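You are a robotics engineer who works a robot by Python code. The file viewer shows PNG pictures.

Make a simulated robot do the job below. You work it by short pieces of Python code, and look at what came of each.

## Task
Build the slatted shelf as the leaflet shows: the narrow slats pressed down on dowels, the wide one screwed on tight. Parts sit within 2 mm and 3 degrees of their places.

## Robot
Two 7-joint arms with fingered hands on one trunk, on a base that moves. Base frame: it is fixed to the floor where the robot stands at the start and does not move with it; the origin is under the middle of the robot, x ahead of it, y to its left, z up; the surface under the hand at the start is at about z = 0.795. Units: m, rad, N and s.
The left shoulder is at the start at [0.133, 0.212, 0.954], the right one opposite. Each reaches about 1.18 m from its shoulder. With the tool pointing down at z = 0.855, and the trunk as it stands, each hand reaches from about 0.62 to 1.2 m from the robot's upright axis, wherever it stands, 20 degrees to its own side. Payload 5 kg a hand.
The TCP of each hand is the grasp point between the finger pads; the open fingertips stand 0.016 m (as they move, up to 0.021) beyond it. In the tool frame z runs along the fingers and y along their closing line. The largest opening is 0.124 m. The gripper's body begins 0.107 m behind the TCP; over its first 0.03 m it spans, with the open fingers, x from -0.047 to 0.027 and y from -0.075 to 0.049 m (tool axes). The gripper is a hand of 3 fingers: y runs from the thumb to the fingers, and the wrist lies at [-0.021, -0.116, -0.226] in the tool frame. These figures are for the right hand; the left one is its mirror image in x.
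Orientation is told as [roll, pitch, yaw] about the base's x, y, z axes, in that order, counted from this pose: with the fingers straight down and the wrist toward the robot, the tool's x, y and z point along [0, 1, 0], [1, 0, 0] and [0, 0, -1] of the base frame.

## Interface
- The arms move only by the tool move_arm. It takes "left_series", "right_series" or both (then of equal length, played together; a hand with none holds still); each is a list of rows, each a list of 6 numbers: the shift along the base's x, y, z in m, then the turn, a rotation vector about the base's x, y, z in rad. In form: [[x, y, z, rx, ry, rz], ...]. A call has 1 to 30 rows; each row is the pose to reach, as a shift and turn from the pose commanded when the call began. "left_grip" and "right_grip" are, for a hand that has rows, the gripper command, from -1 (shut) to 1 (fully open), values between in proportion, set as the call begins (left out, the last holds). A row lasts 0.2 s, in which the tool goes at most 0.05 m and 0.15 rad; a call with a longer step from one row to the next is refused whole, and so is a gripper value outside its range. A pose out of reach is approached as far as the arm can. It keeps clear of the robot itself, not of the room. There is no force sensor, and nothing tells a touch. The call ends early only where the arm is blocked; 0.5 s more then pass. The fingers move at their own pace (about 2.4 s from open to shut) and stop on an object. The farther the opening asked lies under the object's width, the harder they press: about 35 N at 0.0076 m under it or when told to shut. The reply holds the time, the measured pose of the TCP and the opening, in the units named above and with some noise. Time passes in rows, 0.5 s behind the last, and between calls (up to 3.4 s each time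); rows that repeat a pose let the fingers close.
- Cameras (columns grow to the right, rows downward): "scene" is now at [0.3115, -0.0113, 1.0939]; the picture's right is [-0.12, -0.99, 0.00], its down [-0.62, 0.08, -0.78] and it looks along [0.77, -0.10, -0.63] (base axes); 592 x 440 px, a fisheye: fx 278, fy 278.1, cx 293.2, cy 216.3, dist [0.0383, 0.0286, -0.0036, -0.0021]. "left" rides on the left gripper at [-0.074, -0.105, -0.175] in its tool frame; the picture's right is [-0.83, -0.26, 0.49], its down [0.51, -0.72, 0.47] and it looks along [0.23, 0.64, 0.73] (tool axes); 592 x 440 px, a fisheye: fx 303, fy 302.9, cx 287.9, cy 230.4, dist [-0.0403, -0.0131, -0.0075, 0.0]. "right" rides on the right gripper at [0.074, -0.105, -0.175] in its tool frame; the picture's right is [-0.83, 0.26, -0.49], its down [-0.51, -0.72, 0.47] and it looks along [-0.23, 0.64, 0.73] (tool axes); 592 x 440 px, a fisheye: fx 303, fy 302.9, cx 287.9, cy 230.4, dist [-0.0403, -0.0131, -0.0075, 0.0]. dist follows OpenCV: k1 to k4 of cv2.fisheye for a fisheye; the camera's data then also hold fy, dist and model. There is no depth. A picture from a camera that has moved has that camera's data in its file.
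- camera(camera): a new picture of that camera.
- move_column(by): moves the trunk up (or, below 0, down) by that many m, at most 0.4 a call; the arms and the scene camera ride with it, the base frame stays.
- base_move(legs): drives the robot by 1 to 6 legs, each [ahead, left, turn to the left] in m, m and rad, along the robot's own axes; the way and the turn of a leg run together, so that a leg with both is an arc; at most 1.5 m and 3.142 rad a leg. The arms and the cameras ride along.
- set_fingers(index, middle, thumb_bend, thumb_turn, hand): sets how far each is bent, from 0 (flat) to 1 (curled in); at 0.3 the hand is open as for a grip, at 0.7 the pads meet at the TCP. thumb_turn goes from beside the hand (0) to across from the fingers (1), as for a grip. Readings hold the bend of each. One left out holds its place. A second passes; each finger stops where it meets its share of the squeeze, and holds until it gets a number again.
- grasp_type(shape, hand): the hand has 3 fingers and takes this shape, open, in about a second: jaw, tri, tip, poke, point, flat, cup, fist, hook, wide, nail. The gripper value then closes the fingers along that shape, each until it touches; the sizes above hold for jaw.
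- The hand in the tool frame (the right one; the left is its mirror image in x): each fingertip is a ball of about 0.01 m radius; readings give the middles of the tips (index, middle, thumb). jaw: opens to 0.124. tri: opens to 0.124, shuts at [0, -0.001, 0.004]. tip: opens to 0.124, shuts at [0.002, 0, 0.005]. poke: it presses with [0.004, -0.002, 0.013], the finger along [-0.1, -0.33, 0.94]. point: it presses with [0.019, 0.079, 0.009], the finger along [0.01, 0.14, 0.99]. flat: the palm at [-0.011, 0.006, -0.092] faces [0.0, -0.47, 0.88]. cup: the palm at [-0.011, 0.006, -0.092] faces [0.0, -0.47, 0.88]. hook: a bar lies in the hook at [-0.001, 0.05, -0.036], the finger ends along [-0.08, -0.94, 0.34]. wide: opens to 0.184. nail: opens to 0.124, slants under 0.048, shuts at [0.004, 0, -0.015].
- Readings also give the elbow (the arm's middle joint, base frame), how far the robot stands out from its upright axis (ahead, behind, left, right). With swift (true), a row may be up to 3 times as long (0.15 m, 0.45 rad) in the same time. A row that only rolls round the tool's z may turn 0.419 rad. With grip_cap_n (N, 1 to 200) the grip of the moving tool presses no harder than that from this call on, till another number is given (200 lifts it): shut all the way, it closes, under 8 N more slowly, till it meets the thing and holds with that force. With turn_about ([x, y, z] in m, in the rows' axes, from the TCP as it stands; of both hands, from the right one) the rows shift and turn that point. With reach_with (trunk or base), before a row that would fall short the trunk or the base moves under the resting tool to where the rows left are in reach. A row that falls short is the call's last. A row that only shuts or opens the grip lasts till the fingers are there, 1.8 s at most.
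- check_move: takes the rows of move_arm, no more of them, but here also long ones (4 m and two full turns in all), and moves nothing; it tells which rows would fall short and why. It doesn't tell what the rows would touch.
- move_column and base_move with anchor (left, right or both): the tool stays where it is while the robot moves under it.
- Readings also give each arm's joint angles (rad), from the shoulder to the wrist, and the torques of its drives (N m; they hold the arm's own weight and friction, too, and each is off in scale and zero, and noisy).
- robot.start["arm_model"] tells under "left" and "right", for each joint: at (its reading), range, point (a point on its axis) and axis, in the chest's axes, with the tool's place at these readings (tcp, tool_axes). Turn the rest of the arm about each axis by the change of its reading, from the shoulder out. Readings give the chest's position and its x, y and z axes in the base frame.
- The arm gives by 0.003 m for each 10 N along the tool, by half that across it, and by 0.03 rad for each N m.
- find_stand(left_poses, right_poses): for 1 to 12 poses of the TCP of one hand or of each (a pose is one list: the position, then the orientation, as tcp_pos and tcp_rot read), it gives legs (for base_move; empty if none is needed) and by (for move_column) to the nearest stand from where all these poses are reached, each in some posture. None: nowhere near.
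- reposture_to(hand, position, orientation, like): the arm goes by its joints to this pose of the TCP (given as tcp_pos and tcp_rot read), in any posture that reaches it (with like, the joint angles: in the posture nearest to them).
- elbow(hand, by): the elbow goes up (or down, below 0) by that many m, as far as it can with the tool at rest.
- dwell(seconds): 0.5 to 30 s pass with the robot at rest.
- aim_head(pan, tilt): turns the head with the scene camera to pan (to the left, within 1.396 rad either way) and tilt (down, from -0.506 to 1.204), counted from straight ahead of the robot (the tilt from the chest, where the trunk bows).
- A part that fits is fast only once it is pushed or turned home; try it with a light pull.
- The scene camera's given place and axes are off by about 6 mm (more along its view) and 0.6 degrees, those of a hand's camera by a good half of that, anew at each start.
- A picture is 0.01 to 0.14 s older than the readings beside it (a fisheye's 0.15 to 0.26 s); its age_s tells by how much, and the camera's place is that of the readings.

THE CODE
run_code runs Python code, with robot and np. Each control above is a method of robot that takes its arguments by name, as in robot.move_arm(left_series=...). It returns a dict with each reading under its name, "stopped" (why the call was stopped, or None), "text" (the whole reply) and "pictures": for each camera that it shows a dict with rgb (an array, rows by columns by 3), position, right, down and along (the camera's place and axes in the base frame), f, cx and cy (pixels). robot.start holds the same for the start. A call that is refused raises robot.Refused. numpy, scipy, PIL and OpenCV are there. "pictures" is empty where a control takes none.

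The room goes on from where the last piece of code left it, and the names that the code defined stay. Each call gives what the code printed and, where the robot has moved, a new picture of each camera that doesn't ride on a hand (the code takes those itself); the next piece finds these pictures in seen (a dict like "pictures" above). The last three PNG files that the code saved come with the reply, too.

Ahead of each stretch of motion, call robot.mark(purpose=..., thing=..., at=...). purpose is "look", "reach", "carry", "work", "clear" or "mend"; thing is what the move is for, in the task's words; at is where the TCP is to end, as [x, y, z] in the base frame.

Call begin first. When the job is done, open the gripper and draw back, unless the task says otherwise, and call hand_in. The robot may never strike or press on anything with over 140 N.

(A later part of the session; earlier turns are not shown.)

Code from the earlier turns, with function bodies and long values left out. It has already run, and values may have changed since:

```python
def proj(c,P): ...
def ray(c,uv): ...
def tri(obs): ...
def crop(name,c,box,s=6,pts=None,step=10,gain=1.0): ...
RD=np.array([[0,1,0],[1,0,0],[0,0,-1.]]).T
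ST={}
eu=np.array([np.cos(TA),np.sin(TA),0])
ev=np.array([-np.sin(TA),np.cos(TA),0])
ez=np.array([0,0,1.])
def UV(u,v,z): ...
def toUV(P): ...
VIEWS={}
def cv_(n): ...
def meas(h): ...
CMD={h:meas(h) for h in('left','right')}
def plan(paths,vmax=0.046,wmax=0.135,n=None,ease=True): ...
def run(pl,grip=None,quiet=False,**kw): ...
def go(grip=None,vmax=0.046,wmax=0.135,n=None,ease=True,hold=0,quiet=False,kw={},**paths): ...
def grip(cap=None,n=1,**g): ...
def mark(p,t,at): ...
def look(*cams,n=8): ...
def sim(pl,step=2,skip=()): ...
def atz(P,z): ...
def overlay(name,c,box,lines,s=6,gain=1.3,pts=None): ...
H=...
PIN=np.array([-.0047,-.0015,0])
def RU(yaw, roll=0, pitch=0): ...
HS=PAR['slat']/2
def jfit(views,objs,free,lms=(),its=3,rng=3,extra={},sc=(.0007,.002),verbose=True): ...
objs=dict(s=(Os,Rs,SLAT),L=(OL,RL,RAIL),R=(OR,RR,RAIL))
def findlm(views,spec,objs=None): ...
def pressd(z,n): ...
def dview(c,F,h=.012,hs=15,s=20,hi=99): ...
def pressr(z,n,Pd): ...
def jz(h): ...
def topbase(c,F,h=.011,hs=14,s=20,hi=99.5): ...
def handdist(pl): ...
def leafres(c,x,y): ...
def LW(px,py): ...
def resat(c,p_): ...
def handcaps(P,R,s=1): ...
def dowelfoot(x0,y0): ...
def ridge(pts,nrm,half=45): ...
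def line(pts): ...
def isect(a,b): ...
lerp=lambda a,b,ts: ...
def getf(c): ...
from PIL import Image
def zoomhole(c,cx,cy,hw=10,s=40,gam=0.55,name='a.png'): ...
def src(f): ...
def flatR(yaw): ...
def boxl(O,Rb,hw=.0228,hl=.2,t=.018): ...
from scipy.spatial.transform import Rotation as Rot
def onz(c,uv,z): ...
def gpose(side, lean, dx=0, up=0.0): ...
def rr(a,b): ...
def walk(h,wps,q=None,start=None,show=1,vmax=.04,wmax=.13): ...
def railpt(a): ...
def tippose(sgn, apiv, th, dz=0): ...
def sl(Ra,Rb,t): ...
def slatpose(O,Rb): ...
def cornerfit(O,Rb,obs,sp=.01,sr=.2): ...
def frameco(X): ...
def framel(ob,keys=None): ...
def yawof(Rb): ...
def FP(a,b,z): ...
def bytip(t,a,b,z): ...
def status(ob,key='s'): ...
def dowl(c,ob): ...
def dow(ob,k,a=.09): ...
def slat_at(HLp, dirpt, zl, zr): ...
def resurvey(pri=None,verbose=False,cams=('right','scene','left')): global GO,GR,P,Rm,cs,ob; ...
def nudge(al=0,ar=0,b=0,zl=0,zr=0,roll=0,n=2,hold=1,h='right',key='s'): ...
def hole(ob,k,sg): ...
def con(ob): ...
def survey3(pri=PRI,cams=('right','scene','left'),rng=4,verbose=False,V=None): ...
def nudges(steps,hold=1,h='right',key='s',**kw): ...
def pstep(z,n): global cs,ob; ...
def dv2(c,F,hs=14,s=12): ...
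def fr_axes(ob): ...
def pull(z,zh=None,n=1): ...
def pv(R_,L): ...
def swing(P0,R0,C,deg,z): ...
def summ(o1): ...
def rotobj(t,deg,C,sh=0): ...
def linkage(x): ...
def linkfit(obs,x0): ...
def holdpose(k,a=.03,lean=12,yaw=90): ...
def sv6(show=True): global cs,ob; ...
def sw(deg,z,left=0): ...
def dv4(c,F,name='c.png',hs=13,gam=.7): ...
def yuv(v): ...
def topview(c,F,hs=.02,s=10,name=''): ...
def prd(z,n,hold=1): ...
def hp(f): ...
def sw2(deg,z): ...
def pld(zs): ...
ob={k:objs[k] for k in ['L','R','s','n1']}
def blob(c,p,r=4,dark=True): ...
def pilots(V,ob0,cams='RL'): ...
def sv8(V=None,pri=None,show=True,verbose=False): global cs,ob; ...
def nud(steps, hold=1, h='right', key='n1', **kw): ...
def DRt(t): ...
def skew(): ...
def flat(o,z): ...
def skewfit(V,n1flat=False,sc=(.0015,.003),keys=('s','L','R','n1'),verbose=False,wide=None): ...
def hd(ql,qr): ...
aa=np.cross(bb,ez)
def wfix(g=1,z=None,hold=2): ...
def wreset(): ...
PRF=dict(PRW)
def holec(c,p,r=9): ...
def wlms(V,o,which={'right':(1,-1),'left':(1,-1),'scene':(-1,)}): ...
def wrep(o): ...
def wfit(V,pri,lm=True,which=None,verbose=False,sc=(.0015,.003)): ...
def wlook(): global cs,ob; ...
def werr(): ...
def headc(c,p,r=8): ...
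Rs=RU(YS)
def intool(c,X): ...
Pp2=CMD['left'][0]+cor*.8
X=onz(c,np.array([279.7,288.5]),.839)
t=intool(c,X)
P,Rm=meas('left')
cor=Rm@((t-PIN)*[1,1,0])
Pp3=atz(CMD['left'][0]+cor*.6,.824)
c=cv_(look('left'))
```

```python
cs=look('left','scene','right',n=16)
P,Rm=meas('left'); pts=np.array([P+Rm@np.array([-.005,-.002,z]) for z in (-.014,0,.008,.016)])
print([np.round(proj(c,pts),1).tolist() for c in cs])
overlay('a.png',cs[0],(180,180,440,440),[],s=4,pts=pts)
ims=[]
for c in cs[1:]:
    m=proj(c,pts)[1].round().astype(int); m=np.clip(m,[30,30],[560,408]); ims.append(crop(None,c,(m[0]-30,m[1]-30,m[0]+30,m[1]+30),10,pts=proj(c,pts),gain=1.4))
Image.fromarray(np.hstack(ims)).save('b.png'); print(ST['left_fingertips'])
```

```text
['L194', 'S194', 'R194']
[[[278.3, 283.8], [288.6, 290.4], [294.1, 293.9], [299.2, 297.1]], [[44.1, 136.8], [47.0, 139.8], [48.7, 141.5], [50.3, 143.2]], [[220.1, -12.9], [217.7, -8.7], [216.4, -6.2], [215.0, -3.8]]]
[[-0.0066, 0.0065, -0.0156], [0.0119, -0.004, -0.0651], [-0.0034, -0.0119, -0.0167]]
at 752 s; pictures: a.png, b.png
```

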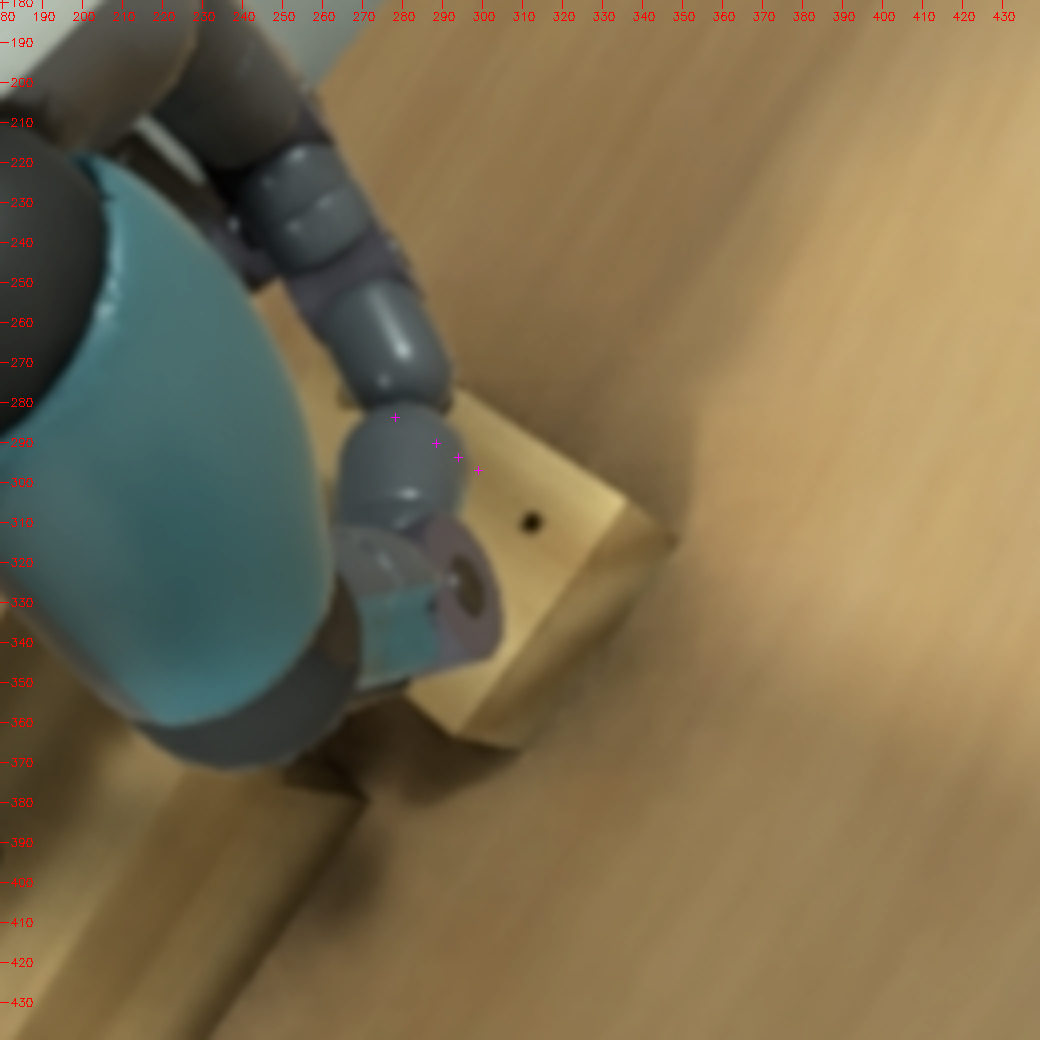

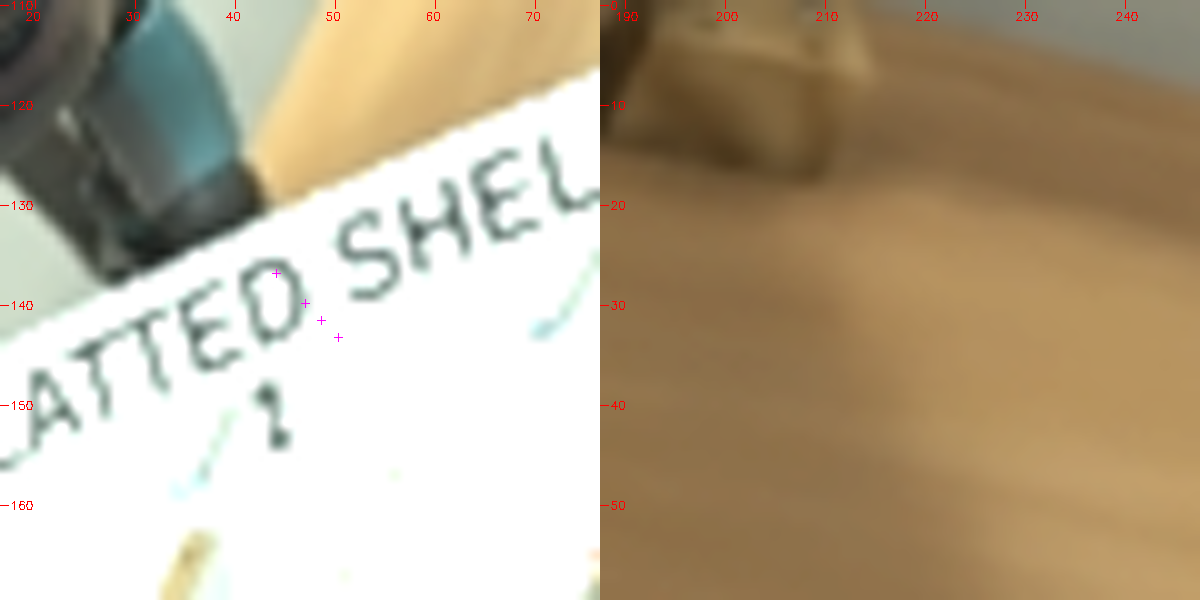

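```python
mark('carry','screw',hole(ob,'w',1)+.04*ez)
go(left=[(atz(Pp3,.96),Rs),(UV(.975,.60,1.03),RU(55)),(UV(.995,.48,1.075),RU(42))],vmax=.04,hold=1)
cs=look('left','scene','right')
P,Rm=meas('left'); pts=np.array([P+Rm@np.array([-.005,-.002,z]) for z in (-.014,0,.008,.016)])
ims=[]
for c in cs:
    m=proj(c,pts)[1].round().astype(int); print(m); m=np.clip(m,[30,30],[560,408]); ims.append(crop(None,c,(m[0]-30,m[1]-30,m[0]+30,m[1]+30),9,pts=proj(c,pts)[[0,3]],gain=1.2))
Image.fromarray(np.hstack(ims)).save('b.png'); print(ST['left_fingertips'])
```

```text
left t 754.5 uv [0.9926 0.4806 1.0776] rpy [ 0.   -0.06 19.71] err mm [-2.4  0.6  2.6] mrad [ 0.7 -0.7 -5.1] w 0.0002 
   q [ 2.307  0.969 -1.672  1.649  1.079 -1.459  1.302] elbow uv [0.4997 0.6223 1.2654] tq [53.31 -6.72 27.77 -2.71 -1.06  0.62  0.27]
['L195', 'S195', 'R195']
[288 289]
[57 61]
[288 -56]
[[-0.0066, 0.0065, -0.0156], [0.0119, -0.004, -0.0651], [-0.0034, -0.0119, -0.0167]]
at 757 s; pictures: scene, b.png
```

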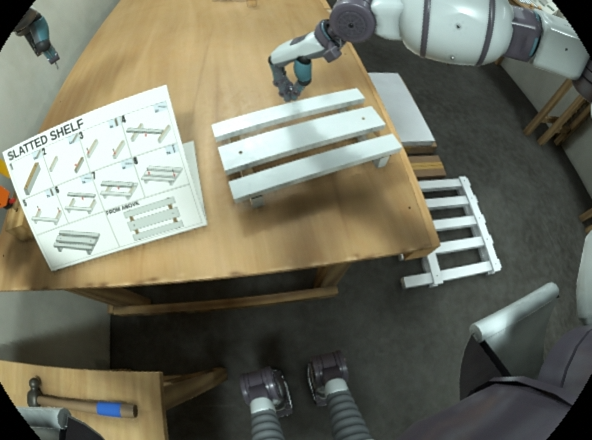

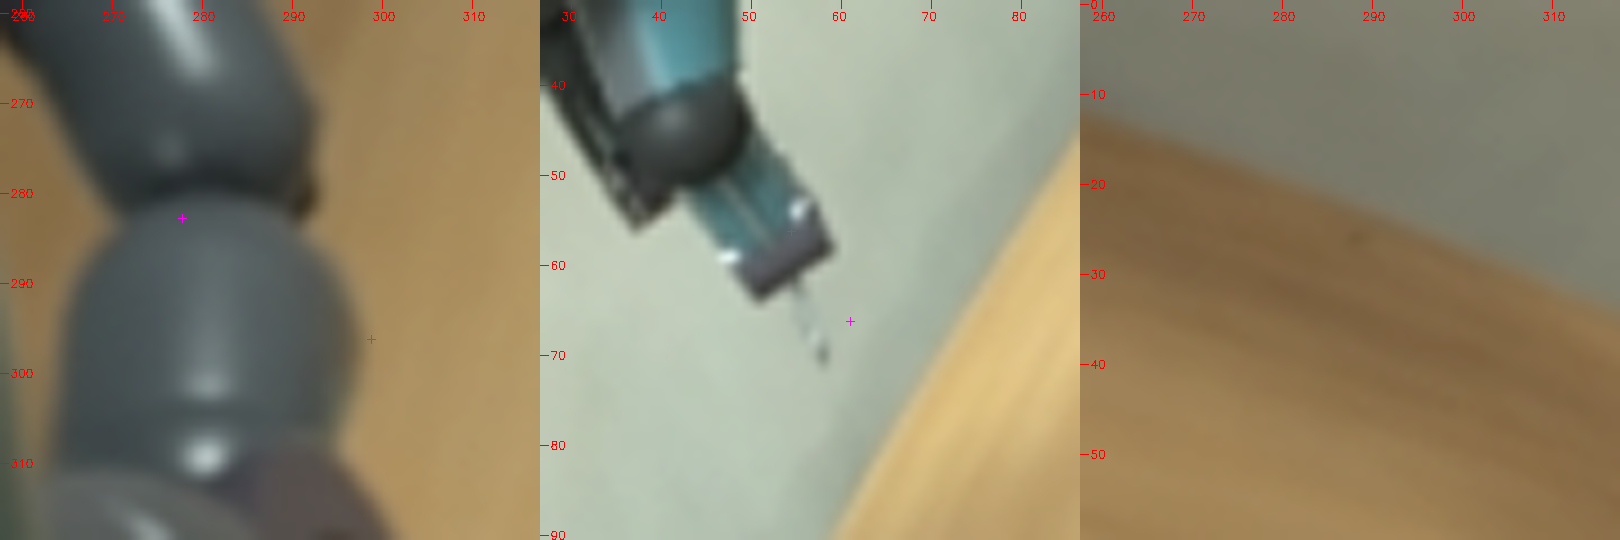

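```python
HL=ob['w'][0]+HS*ob['w'][1][:,0]; HR_=ob['w'][0]-HS*ob['w'][1][:,0]
YI=-20; Ri=RU(YI); Pi=atz(HL,.905)-Ri@np.array([0.0,-.004,0])
pl=plan({'left':[(UV(.97,.24,1.085),RU(18)),(UV(.88,.10,1.06),RU(-2)),(atz(Pi,.98)+.01*eu,RU(YI+3)),(Pi,Ri)]},vmax=.042)
sim(pl); ql,qr=handdist(pl)
```

```text
left ['131 thumb/le', '115 thumb/le', '88 thumb/le', '60 thumb/le', '75 thumb/le', '94 fing/le', '89 thumb/le', '80 hand/le', '80 hand/le'] 
  q [ 2.0778  0.7189 -1.742   2.22    0.8501 -1.147   1.2132] elbow [0.5977 0.5475 1.1948]
['283 upper/upper', '283 upper/upper', '283 upper/upper', '283 upper/upper', '278 thumb/fing', '242 thumb/fing', '209 thumb/fing', '176 fing/fing', '139 fing/fing', '106 fing/fing', '82 fing/fing', '70 fing/fing', '69 fing/fing', '71 fing/fing', '73 fing/fing', '73 fing/fing']
at 757 s; pictures: none, as the robot has not moved
```

```python
pl['left']+= [pl['left'][-1]]*2
run(pl); print(ST['left_fingertips'])
cs=look('right','left','scene')
P,Rm=meas('left'); pts=np.array([P+Rm@np.array([-.005,-.002,z]) for z in (-.014,.016)]+[HL])
ims=[]
for c,w in zip(cs,(45,45,25)):
    m=proj(c,pts)[1].round().astype(int); print(m); m=np.clip(m,[w,w],[590-w,438-w]); ims.append(crop(None,c,(m[0]-w,m[1]-w,m[0]+w,m[1]+w),int(900/(2*w)),pts=proj(c,pts),gain=1.2))
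for im,nm in zip(ims,'abc'): Image.fromarray(im).save(nm+'.png')
```

```text
left t 762.8 uv [0.8141 0.0647 0.9061] rpy [  0.    -0.06 -42.  ] err mm [ 0.4 -0.1  1.1] mrad [-0.3 -0.9  0. ] w 0.0002 
   q [ 2.098  0.717 -1.754  2.224  0.857 -1.143  1.222] elbow uv [0.5995 0.5444 1.2013] tq [50.03  0.56 25.38  1.31 -0.91  0.61  0.35]
[[-0.0073, 0.0061, -0.015], [0.0122, -0.0023, -0.0719], [-0.0037, -0.0102, -0.0149]]
['R196', 'L196', 'S196']
[112 148]
[301 298]
[242 140]
at 765 s; pictures: scene, a.png, b.png, c.png
```

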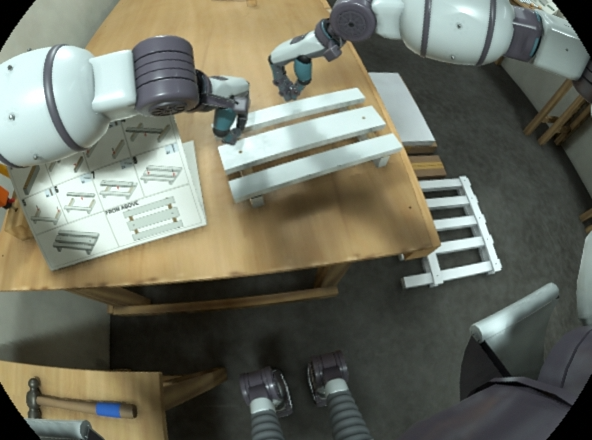

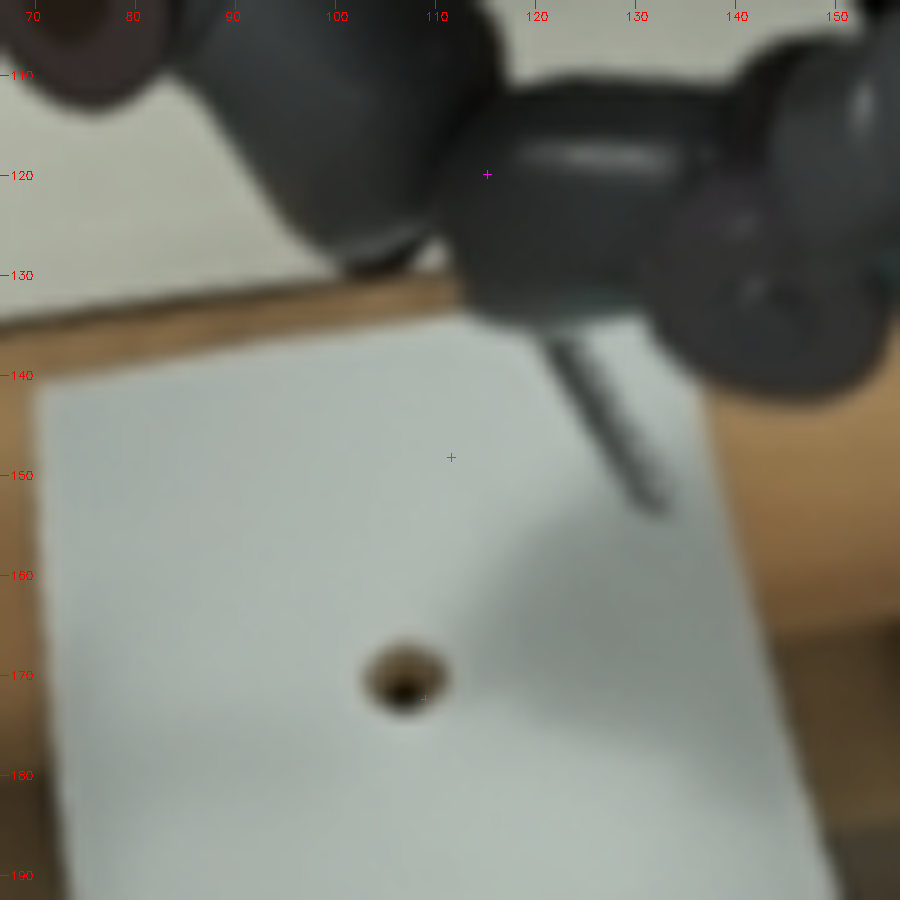

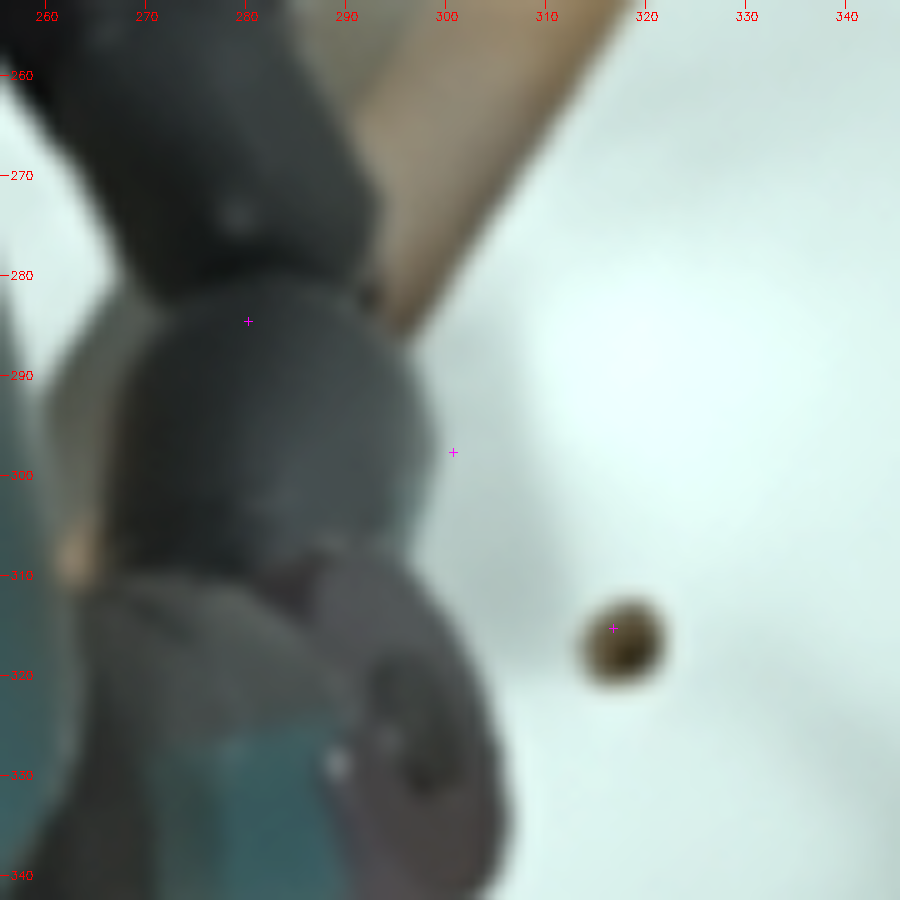

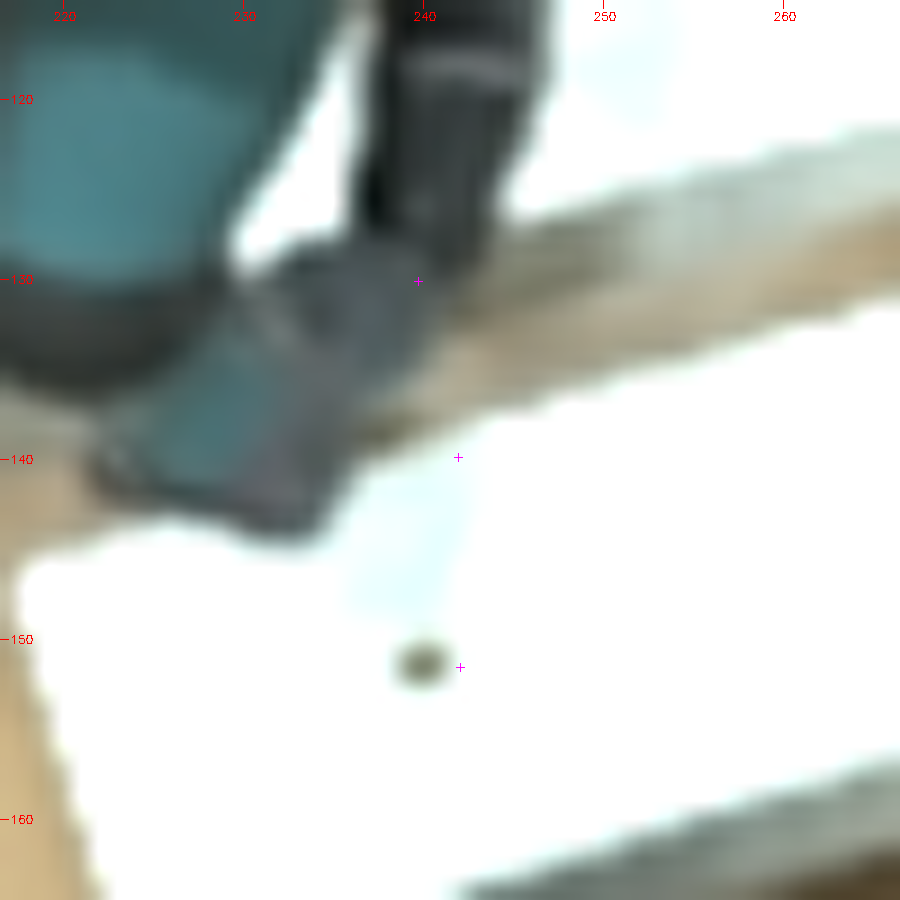

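```python
def toolpose(c,h='left'):
    st=c['st']; return np.array(st[h+'_tcp_pos']),Rot.from_euler('xyz',st[h+'_tcp_rot']).as_matrix()@RD
cF,oF=jfit2(cs,{k:objs[k] for k in PRF},PRF,[],rng=3,its=3,sc=(.0015,.003),verbose=False,con=con); print(wrep(oF))
S5=jfit(  [VIEWS['S195']],{k:oF[k] for k in PRF},{},rng=3,verbose=False,sc=(.0015,.003))[0][0]
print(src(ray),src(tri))
def plane(c,p1,p2,tp):
    P,Rm=tp; o=np.array(c['position']); r1,r2=ray(c,np.array(p1,float)),ray(c,np.array(p2,float))
    r1=np.ravel(r1)[-3:]; r2=np.ravel(r2)[-3:]
    n=np.cross(r1,r2); n/=np.linalg.norm(n); return Rm.T@n,Rm.T@(o-P),Rm.T@r2
n1_,o1_,t1_=plane(S5,(55,62.5),(58.3,71),toolpose(VIEWS['S195'])); n2_,o2_,t2_=plane(cF[0],(122.3,137),(132.3,153.8),toolpose(VIEWS['R196']))
d=np.cross(n1_,n2_); d*=np.sign(d[2])/np.linalg.norm(d); print('dir',d,np.degrees(np.arccos(d[2])),'plane angle',np.degrees(np.arccos(abs(n1_@n2_))))
A=np.stack([t1_,-t2_],1); s=np.linalg.lstsq(A,o2_-o1_,rcond=None)[0]; print((o1_+s[0]*t1_)*1e3,(o2_+s[1]*t2_)*1e3)
print('R plane normal',n2_,'pinch dist',(np.array([-.005,-.002,-.015])-o2_)@n2_*1e3,(np.array([-.005,-.002,-.015])-o1_)@n1_*1e3)
for L_ in (.03,.035,.04):
    # tip on the right ray, at L from the pinch
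    q=np.array([-.005,-.002,-.016])-o2_; b=q@t2_; disc=b*b-(q@q-L_**2)
    if disc>0: print(L_,[np.round((o2_+(b+sg*np.sqrt(disc))*t2_)*1e3,1) for sg in(-1,1)])
```

```text
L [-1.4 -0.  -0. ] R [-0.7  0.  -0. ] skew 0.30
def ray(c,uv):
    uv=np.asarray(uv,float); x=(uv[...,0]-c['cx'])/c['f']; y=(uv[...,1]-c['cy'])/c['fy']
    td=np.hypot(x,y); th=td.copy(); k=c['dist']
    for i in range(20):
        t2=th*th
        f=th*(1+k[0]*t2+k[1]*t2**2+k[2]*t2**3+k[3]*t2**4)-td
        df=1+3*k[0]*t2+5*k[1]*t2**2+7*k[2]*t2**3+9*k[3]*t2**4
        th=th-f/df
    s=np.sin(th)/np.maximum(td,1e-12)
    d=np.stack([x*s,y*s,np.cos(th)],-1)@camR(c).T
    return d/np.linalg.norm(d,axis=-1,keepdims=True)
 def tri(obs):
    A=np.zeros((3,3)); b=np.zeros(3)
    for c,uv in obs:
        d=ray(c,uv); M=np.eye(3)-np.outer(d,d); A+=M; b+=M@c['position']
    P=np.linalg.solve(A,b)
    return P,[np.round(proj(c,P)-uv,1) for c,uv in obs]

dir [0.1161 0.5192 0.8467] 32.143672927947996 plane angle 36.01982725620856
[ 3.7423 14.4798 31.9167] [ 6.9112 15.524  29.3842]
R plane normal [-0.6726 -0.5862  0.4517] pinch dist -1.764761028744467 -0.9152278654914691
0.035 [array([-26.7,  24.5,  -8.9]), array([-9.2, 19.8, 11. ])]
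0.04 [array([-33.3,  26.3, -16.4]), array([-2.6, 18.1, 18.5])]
at 765 s; pictures: none, as the robot has not moved
```

```python
for k in oF: objs[k]=oF[k]
ob=oF; HL=ob['w'][0]+HS*ob['w'][1][:,0]; HR_=ob['w'][0]-HS*ob['w'][1][:,0]
def upright(dt,yaw):
    # tool rotation with the tool-frame direction dt pointing down
    dt=dt/np.linalg.norm(dt); ax=np.cross(dt,[0,0,1]); s=np.linalg.norm(ax)
    Q=Rot.from_rotvec(ax/max(s,1e-9)*np.arcsin(s)).as_matrix(); return RU(yaw)@Q
SD=np.array([.14,.47,.87]); SD/=np.linalg.norm(SD); STIP=np.array([.0035,.0155,.028])
for y in (-30,-20,-10,0):
    Rt=upright(SD,y); Pt=HL+.014*ez-Rt@STIP
    pl=plan({'left':[(Pt,Rt)]},wmax=.1); print(y,toUV(Pt),np.round(Rt@SD,2)); sim(pl,step=3); handdist(pl)
```

```text
-30 [0.8097 0.0668 0.8991] [ 0. -0. -1.]
left ['75 hand/le', '74 hand/le', '74 hand/le'] 
  q [ 2.084   0.5993 -1.6848  1.8845  1.543  -1.2553  0.6858] elbow [0.6353 0.5035 1.1972]
['69 fing/fing', '62 fing/fing', '55 fing/fing', '48 fing/fing', '42 fing/fing', '38 fing/fing', '36 fing/fing']
-20 [0.8095 0.0668 0.8991] [-0. -0. -1.]
left ['74 hand/le', '68 hand/le', '68 hand/le'] 
  q [ 2.0845  0.6168 -1.6863  1.9115  1.5006 -1.256   0.8784] elbow [0.6302 0.5102 1.1974]
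['69 fing/fing', '63 fing/fing', '58 fing/fing', '52 fing/fing', '48 fing/fing', '45 fing/fing', '44 fing/fing']
-10 [0.8093 0.0668 0.8991] [-0. -0. -1.]
left ['72 hand/le', '63 hand/le', '62 hand/le'] 
  q [ 2.0826  0.6321 -1.685   1.9394  1.457  -1.2663  1.0737] elbow [0.6256 0.5159 1.1967]
['70 fing/fing', '65 fing/fing', '61 fing/fing', '58 fing/fing', '56 fing/fing', '55 fing/fing', '55 fing/fing']
0 [0.8091 0.0667 0.8991] [-0. -0. -1.]
left ['73 hand/le', '61 hand/le', '57 hand/le'] 
  q [ 2.0792  0.6445 -1.682   1.9673  1.4148 -1.2852  1.2706] elbow [0.6218 0.5205 1.1955]
['71 fing/fing', '68 fing/fing', '65 fing/fing', '64 fing/fing', '64 fing/fing', '66 fing/fing', '67 fing/fing', '68 fing/fing']
at 765 s; pictures: none, as the robot has not moved
```

```python
Rt=upright(SD,-10); Pt=HL+.014*ez-Rt@STIP
mark('carry','screw',Pt)
go(left=[(Pt,Rt)],wmax=.1,hold=2); print(ST['left_fingertips'])
def views3(X,extra=(),ws=(40,40,20)):
    global cs,cF
    cs=look('right','left','scene')
    cF,oF=jfit2(cs,{k:objs[k] for k in PRF},PRF,[],rng=3,its=3,sc=(.0015,.003),verbose=False,con=con); print(wrep(oF))
    pts=np.array([X]+list(extra))
    for c,w,nm in zip(cF,ws,'abc'):
        m=proj(c,pts).mean(0).round().astype(int); m=np.clip(m,[w,w],[590-w,438-w]); crop(nm+'.png',c,(m[0]-w,m[1]-w,m[0]+w,m[1]+w),int(880/(2*w)),pts=proj(c,pts),gain=1.0 if nm=='c' else 1.2)
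    return oF
P,Rm=meas('left'); oF=views3(HL,[P+Rm@STIP,P+Rm@(STIP-.03*SD)])
```

```text
left t 767.4 uv [0.8091 0.0665 0.8988] rpy [ -9.28  28.13 -34.32] err mm [-0.2 -0.2 -0.3] mrad [-1.9  1.5  0.6] w 0.0002 
   q [ 2.101  0.632 -1.703  1.943  1.47  -1.255  1.075] elbow uv [0.6245 0.5162 1.2009] tq [56.32  0.24 27.18 -0.22 -0.1   0.53  0.17]
[[-0.0057, 0.0064, -0.014], [0.0122, -0.0023, -0.0719], [-0.0037, -0.0102, -0.0149]]
['R197', 'L197', 'S197']
 L [-1.5 -0.   0. ] R [-0.8 -0.  -0. ] skew 0.38
at 770 s; pictures: scene, a.png, b.png, c.png
```

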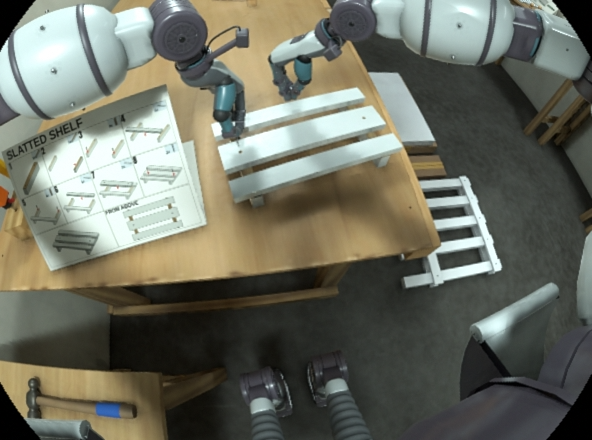

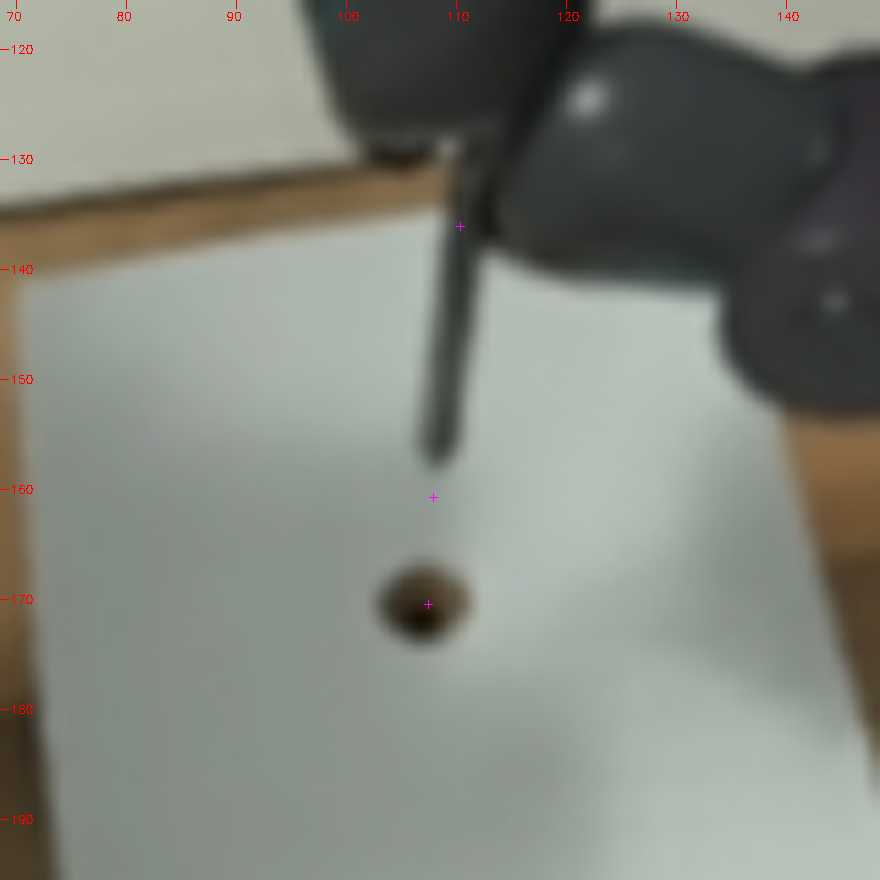

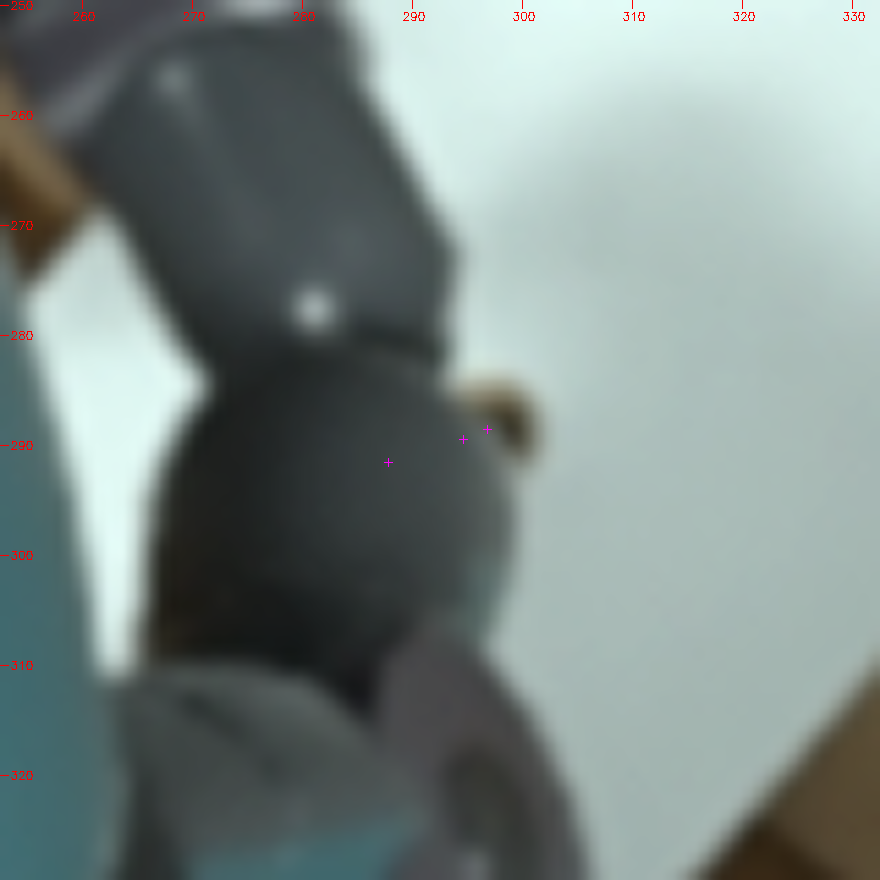

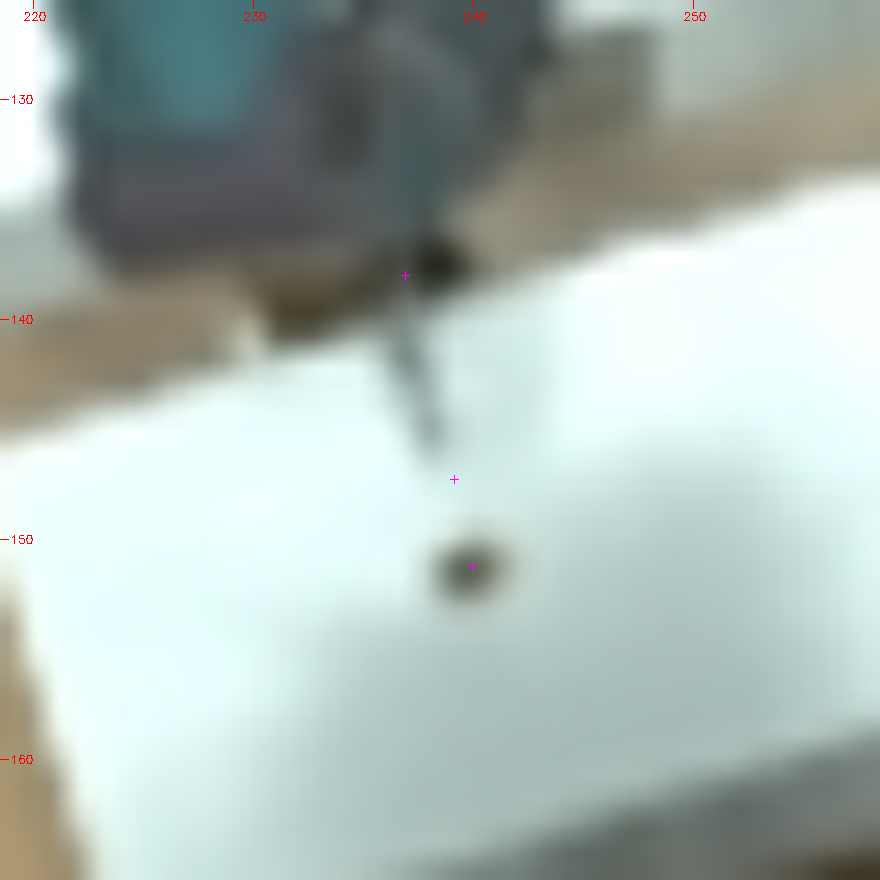

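```python
def scr(Hh,R_tip,R_up,S_tip,S_up,R_h=None,S_h=None):
    cR,cS=cF[0],cF[2]
    oR=np.zeros(2) if R_h is None else proj(cR,Hh[None])[0]-R_h; oS=np.zeros(2) if S_h is None else proj(cS,Hh[None])[0]-S_h
    T,res=tri([(cR,np.array(R_tip)+oR),(cS,np.array(S_tip)+oS)])
    nR=np.cross(ray(cR,np.array(R_tip)+oR),ray(cR,np.array(R_up)+oR)); nS=np.cross(ray(cS,np.array(S_tip)+oS),ray(cS,np.array(S_up)+oS))
    # tip: on the right ray, in the scene camera's plane through the screw
    r=ray(cR,np.array(R_tip)+oR); o=np.array(cR['position']); T2=o+r*((np.array(cS['position'])-o)@nS)/(r@nS)
    d=np.cross(nR,nS); d/=np.linalg.norm(d)*-np.sign(d[2])
    print('tip-hole uv',np.round(toUV(T-Hh)*1e3,1),res,'| plane',np.round(toUV(T2-Hh)*1e3,1),'dir uv',np.round(toUV(d),3)); return T2,d
hR=holec(cF[0],(107,170.3),8); hS=holec(cF[2],(239.7,151.5),4); print(hR,hS)
T,d=scr(HL,(108.1,158.3),(110.5,137),(238.4,146.3),(236.6,140),hR,hS)
```

```text
[106.9147 170.4383] [240.0027 151.4932]
tip-hole uv [ 0.5  0.5 16.6] [array([ 0.4, -0.5]), array([0.2, 0.2])] | plane [ 0.2  0.7 15.7] dir uv [-0.007 -0.03  -1.   ]
at 770 s; pictures: none, as the robot has not moved
```

```python
Pc,Rc=CMD['left']; cor=-(T-HL)*[1,1,0]
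P1=Pc+cor-.0145*ez
run({'left':[(Pc+cor-z*ez,Rc) for z in (.005,.011,.0145,.0145,.0145)]}); print(ST['left_fingertips'])
oF=views3(HL,ws=(30,30,16))
```

```text
left t 773.0 uv [0.8109 0.0673 0.8861] rpy [ -9.28  28.02 -34.32] err mm [1.9 1.2 1.5] mrad [-2.3 -0.5  0.6] w 0.0002 
   q [ 2.093  0.628 -1.723  1.936  1.452 -1.234  1.077] elbow uv [0.628  0.5135 1.1983] tq [55.15 -0.76 26.9   0.56 -0.01  0.73  0.22]
[[-0.0057, 0.0064, -0.014], [0.0122, -0.0023, -0.0719], [-0.0037, -0.0102, -0.0149]]
['R198', 'L198', 'S198']
 L [-1.5 -0.2 -0. ] R [-0.8 -0.2 -0. ] skew 0.31
at 776 s; pictures: scene, a.png, b.png, c.png
```

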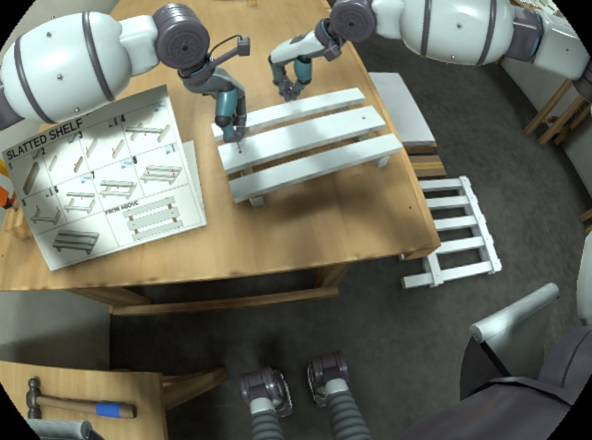

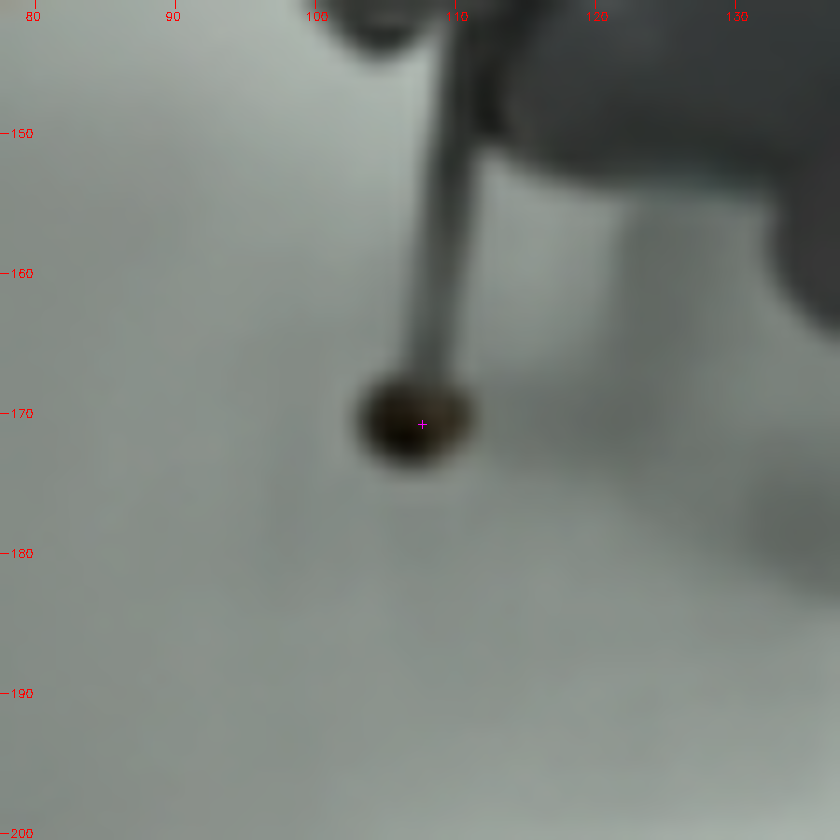

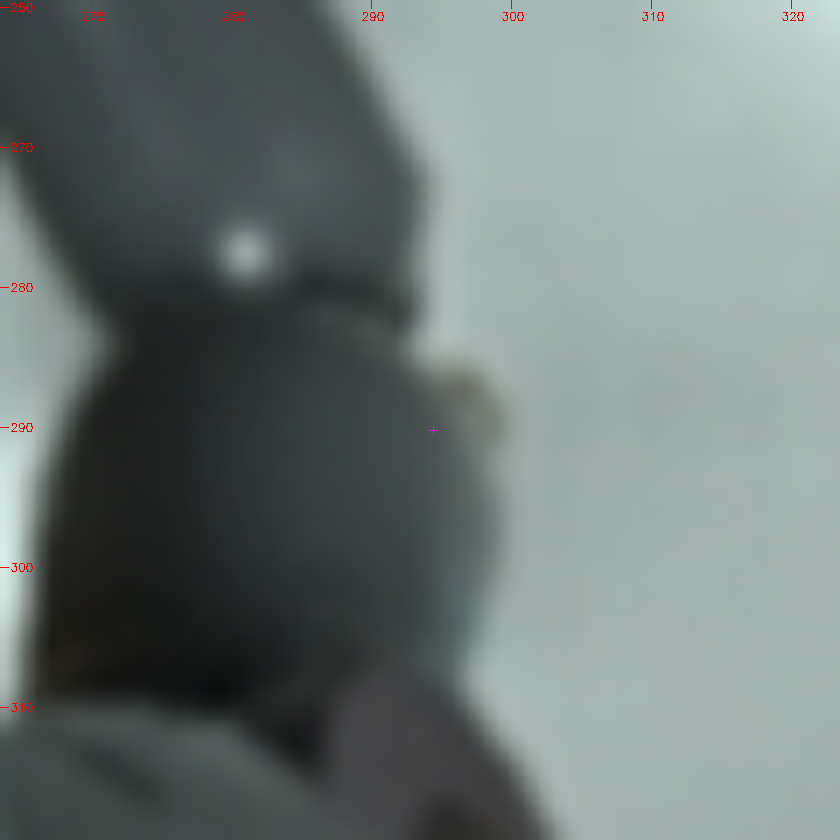

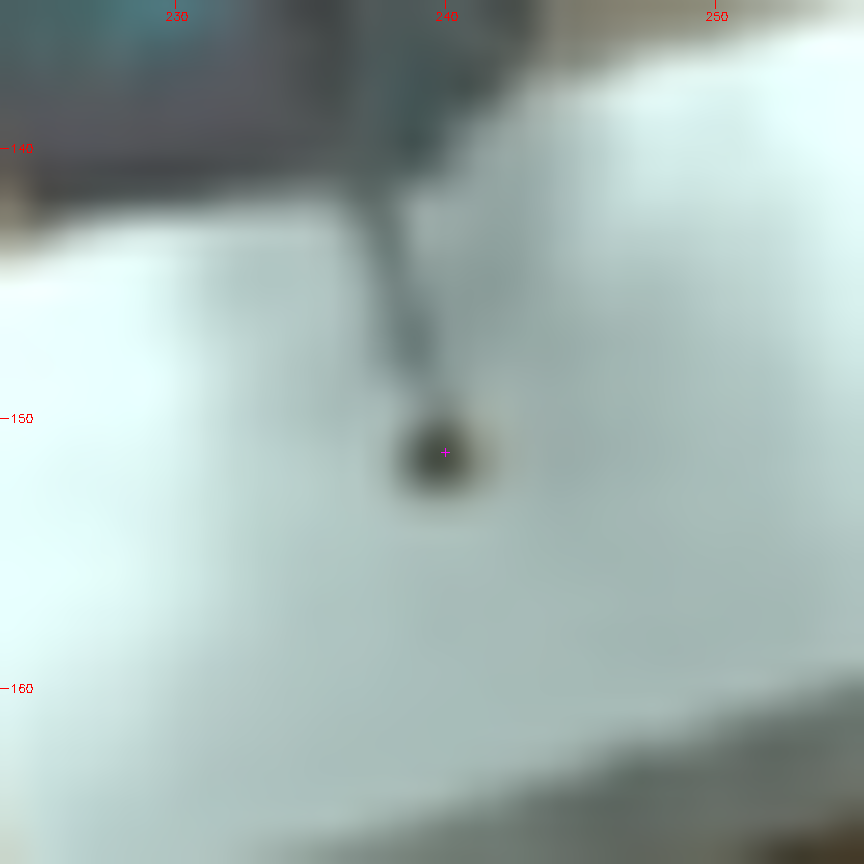

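```python
Pc,Rc=CMD['left']
run({'left':[(Pc-z*ez-.0003*ev,Rc) for z in (.003,.007,.011,.014,.014,.014)]}); print(ST['left_fingertips'])
oF=views3(HL,ws=(40,30,16))
```

```text
left t 778.9 uv [0.8097 0.0659 0.8712] rpy [ -9.28  28.02 -34.32] err mm [0.6 0.2 0.6] mrad [-2.3 -0.5  0.6] w 0.0002 
   q [ 2.072  0.625 -1.73   1.932  1.429 -1.222  1.08 ] elbow uv [0.6286 0.511  1.1883] tq [56.27  0.08 26.78  1.46 -0.07  0.64  0.3 ]
[[-0.0057, 0.0064, -0.014], [0.0122, -0.0023, -0.0719], [-0.0037, -0.0102, -0.0149]]
['R199', 'L199', 'S199']
 L [-1.6 -0.1 -0. ] R [-0.8 -0.1 -0. ] skew 0.31
at 782 s; pictures: scene, a.png, b.png, c.png
```

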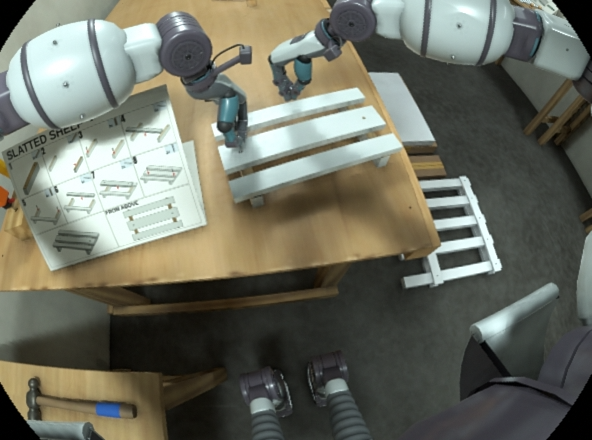

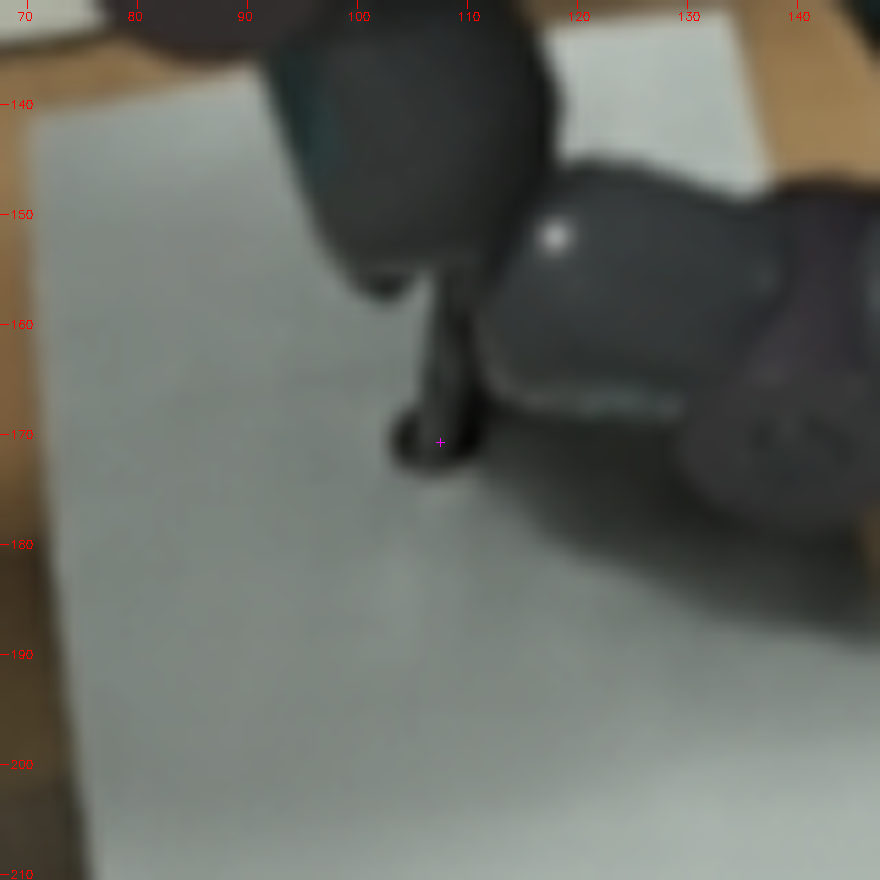

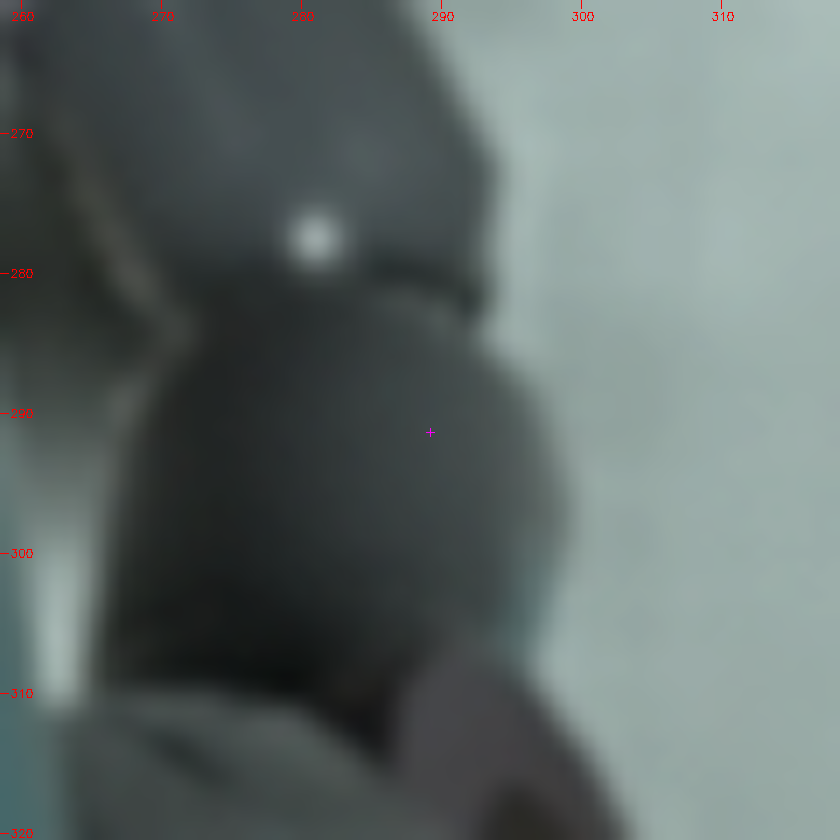

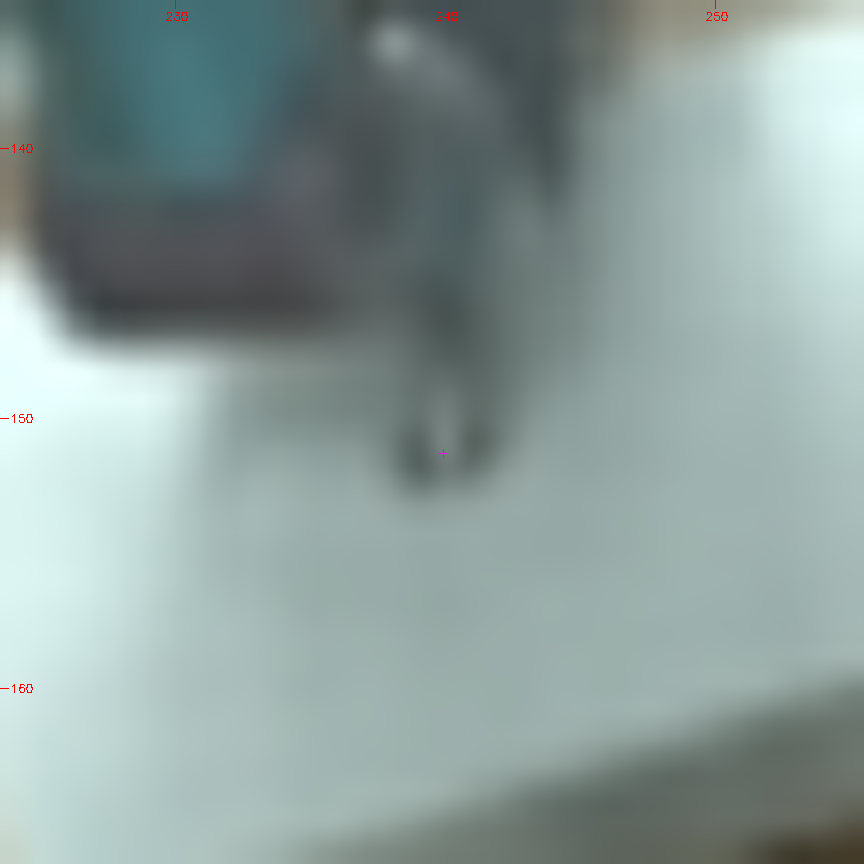

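```python
Pc,Rc=CMD['left']
mark('work','wide slat',Pc+.002*aa)
run({'left':[(Pc+s*aa,Rc) for s in (.001,.002,.002,.002)]}); print(ST['left_fingertips'])
oF=views3(HL,ws=(40,30,16))
```

```text
left t 782.7 uv [0.8116 0.0672 0.8722] rpy [ -9.28  28.02 -34.32] err mm [0.6 1.  1.6] mrad [-2.3 -0.5  0.6] w 0.0002 
   q [ 2.072  0.625 -1.73   1.927  1.431 -1.222  1.075] elbow uv [0.6286 0.511  1.1883] tq [55.96  0.01 26.23  0.87 -0.17  0.62  0.24]
[[-0.0057, 0.0064, -0.014], [0.0122, -0.0023, -0.0719], [-0.0023, -0.0106, -0.0158]]
['R200', 'L200', 'S200']
 L [-1.1 -0.1 -0. ] R [-0.8 -0.1 -0. ] skew 0.25
at 785 s; pictures: scene, a.png, b.png, c.png
```

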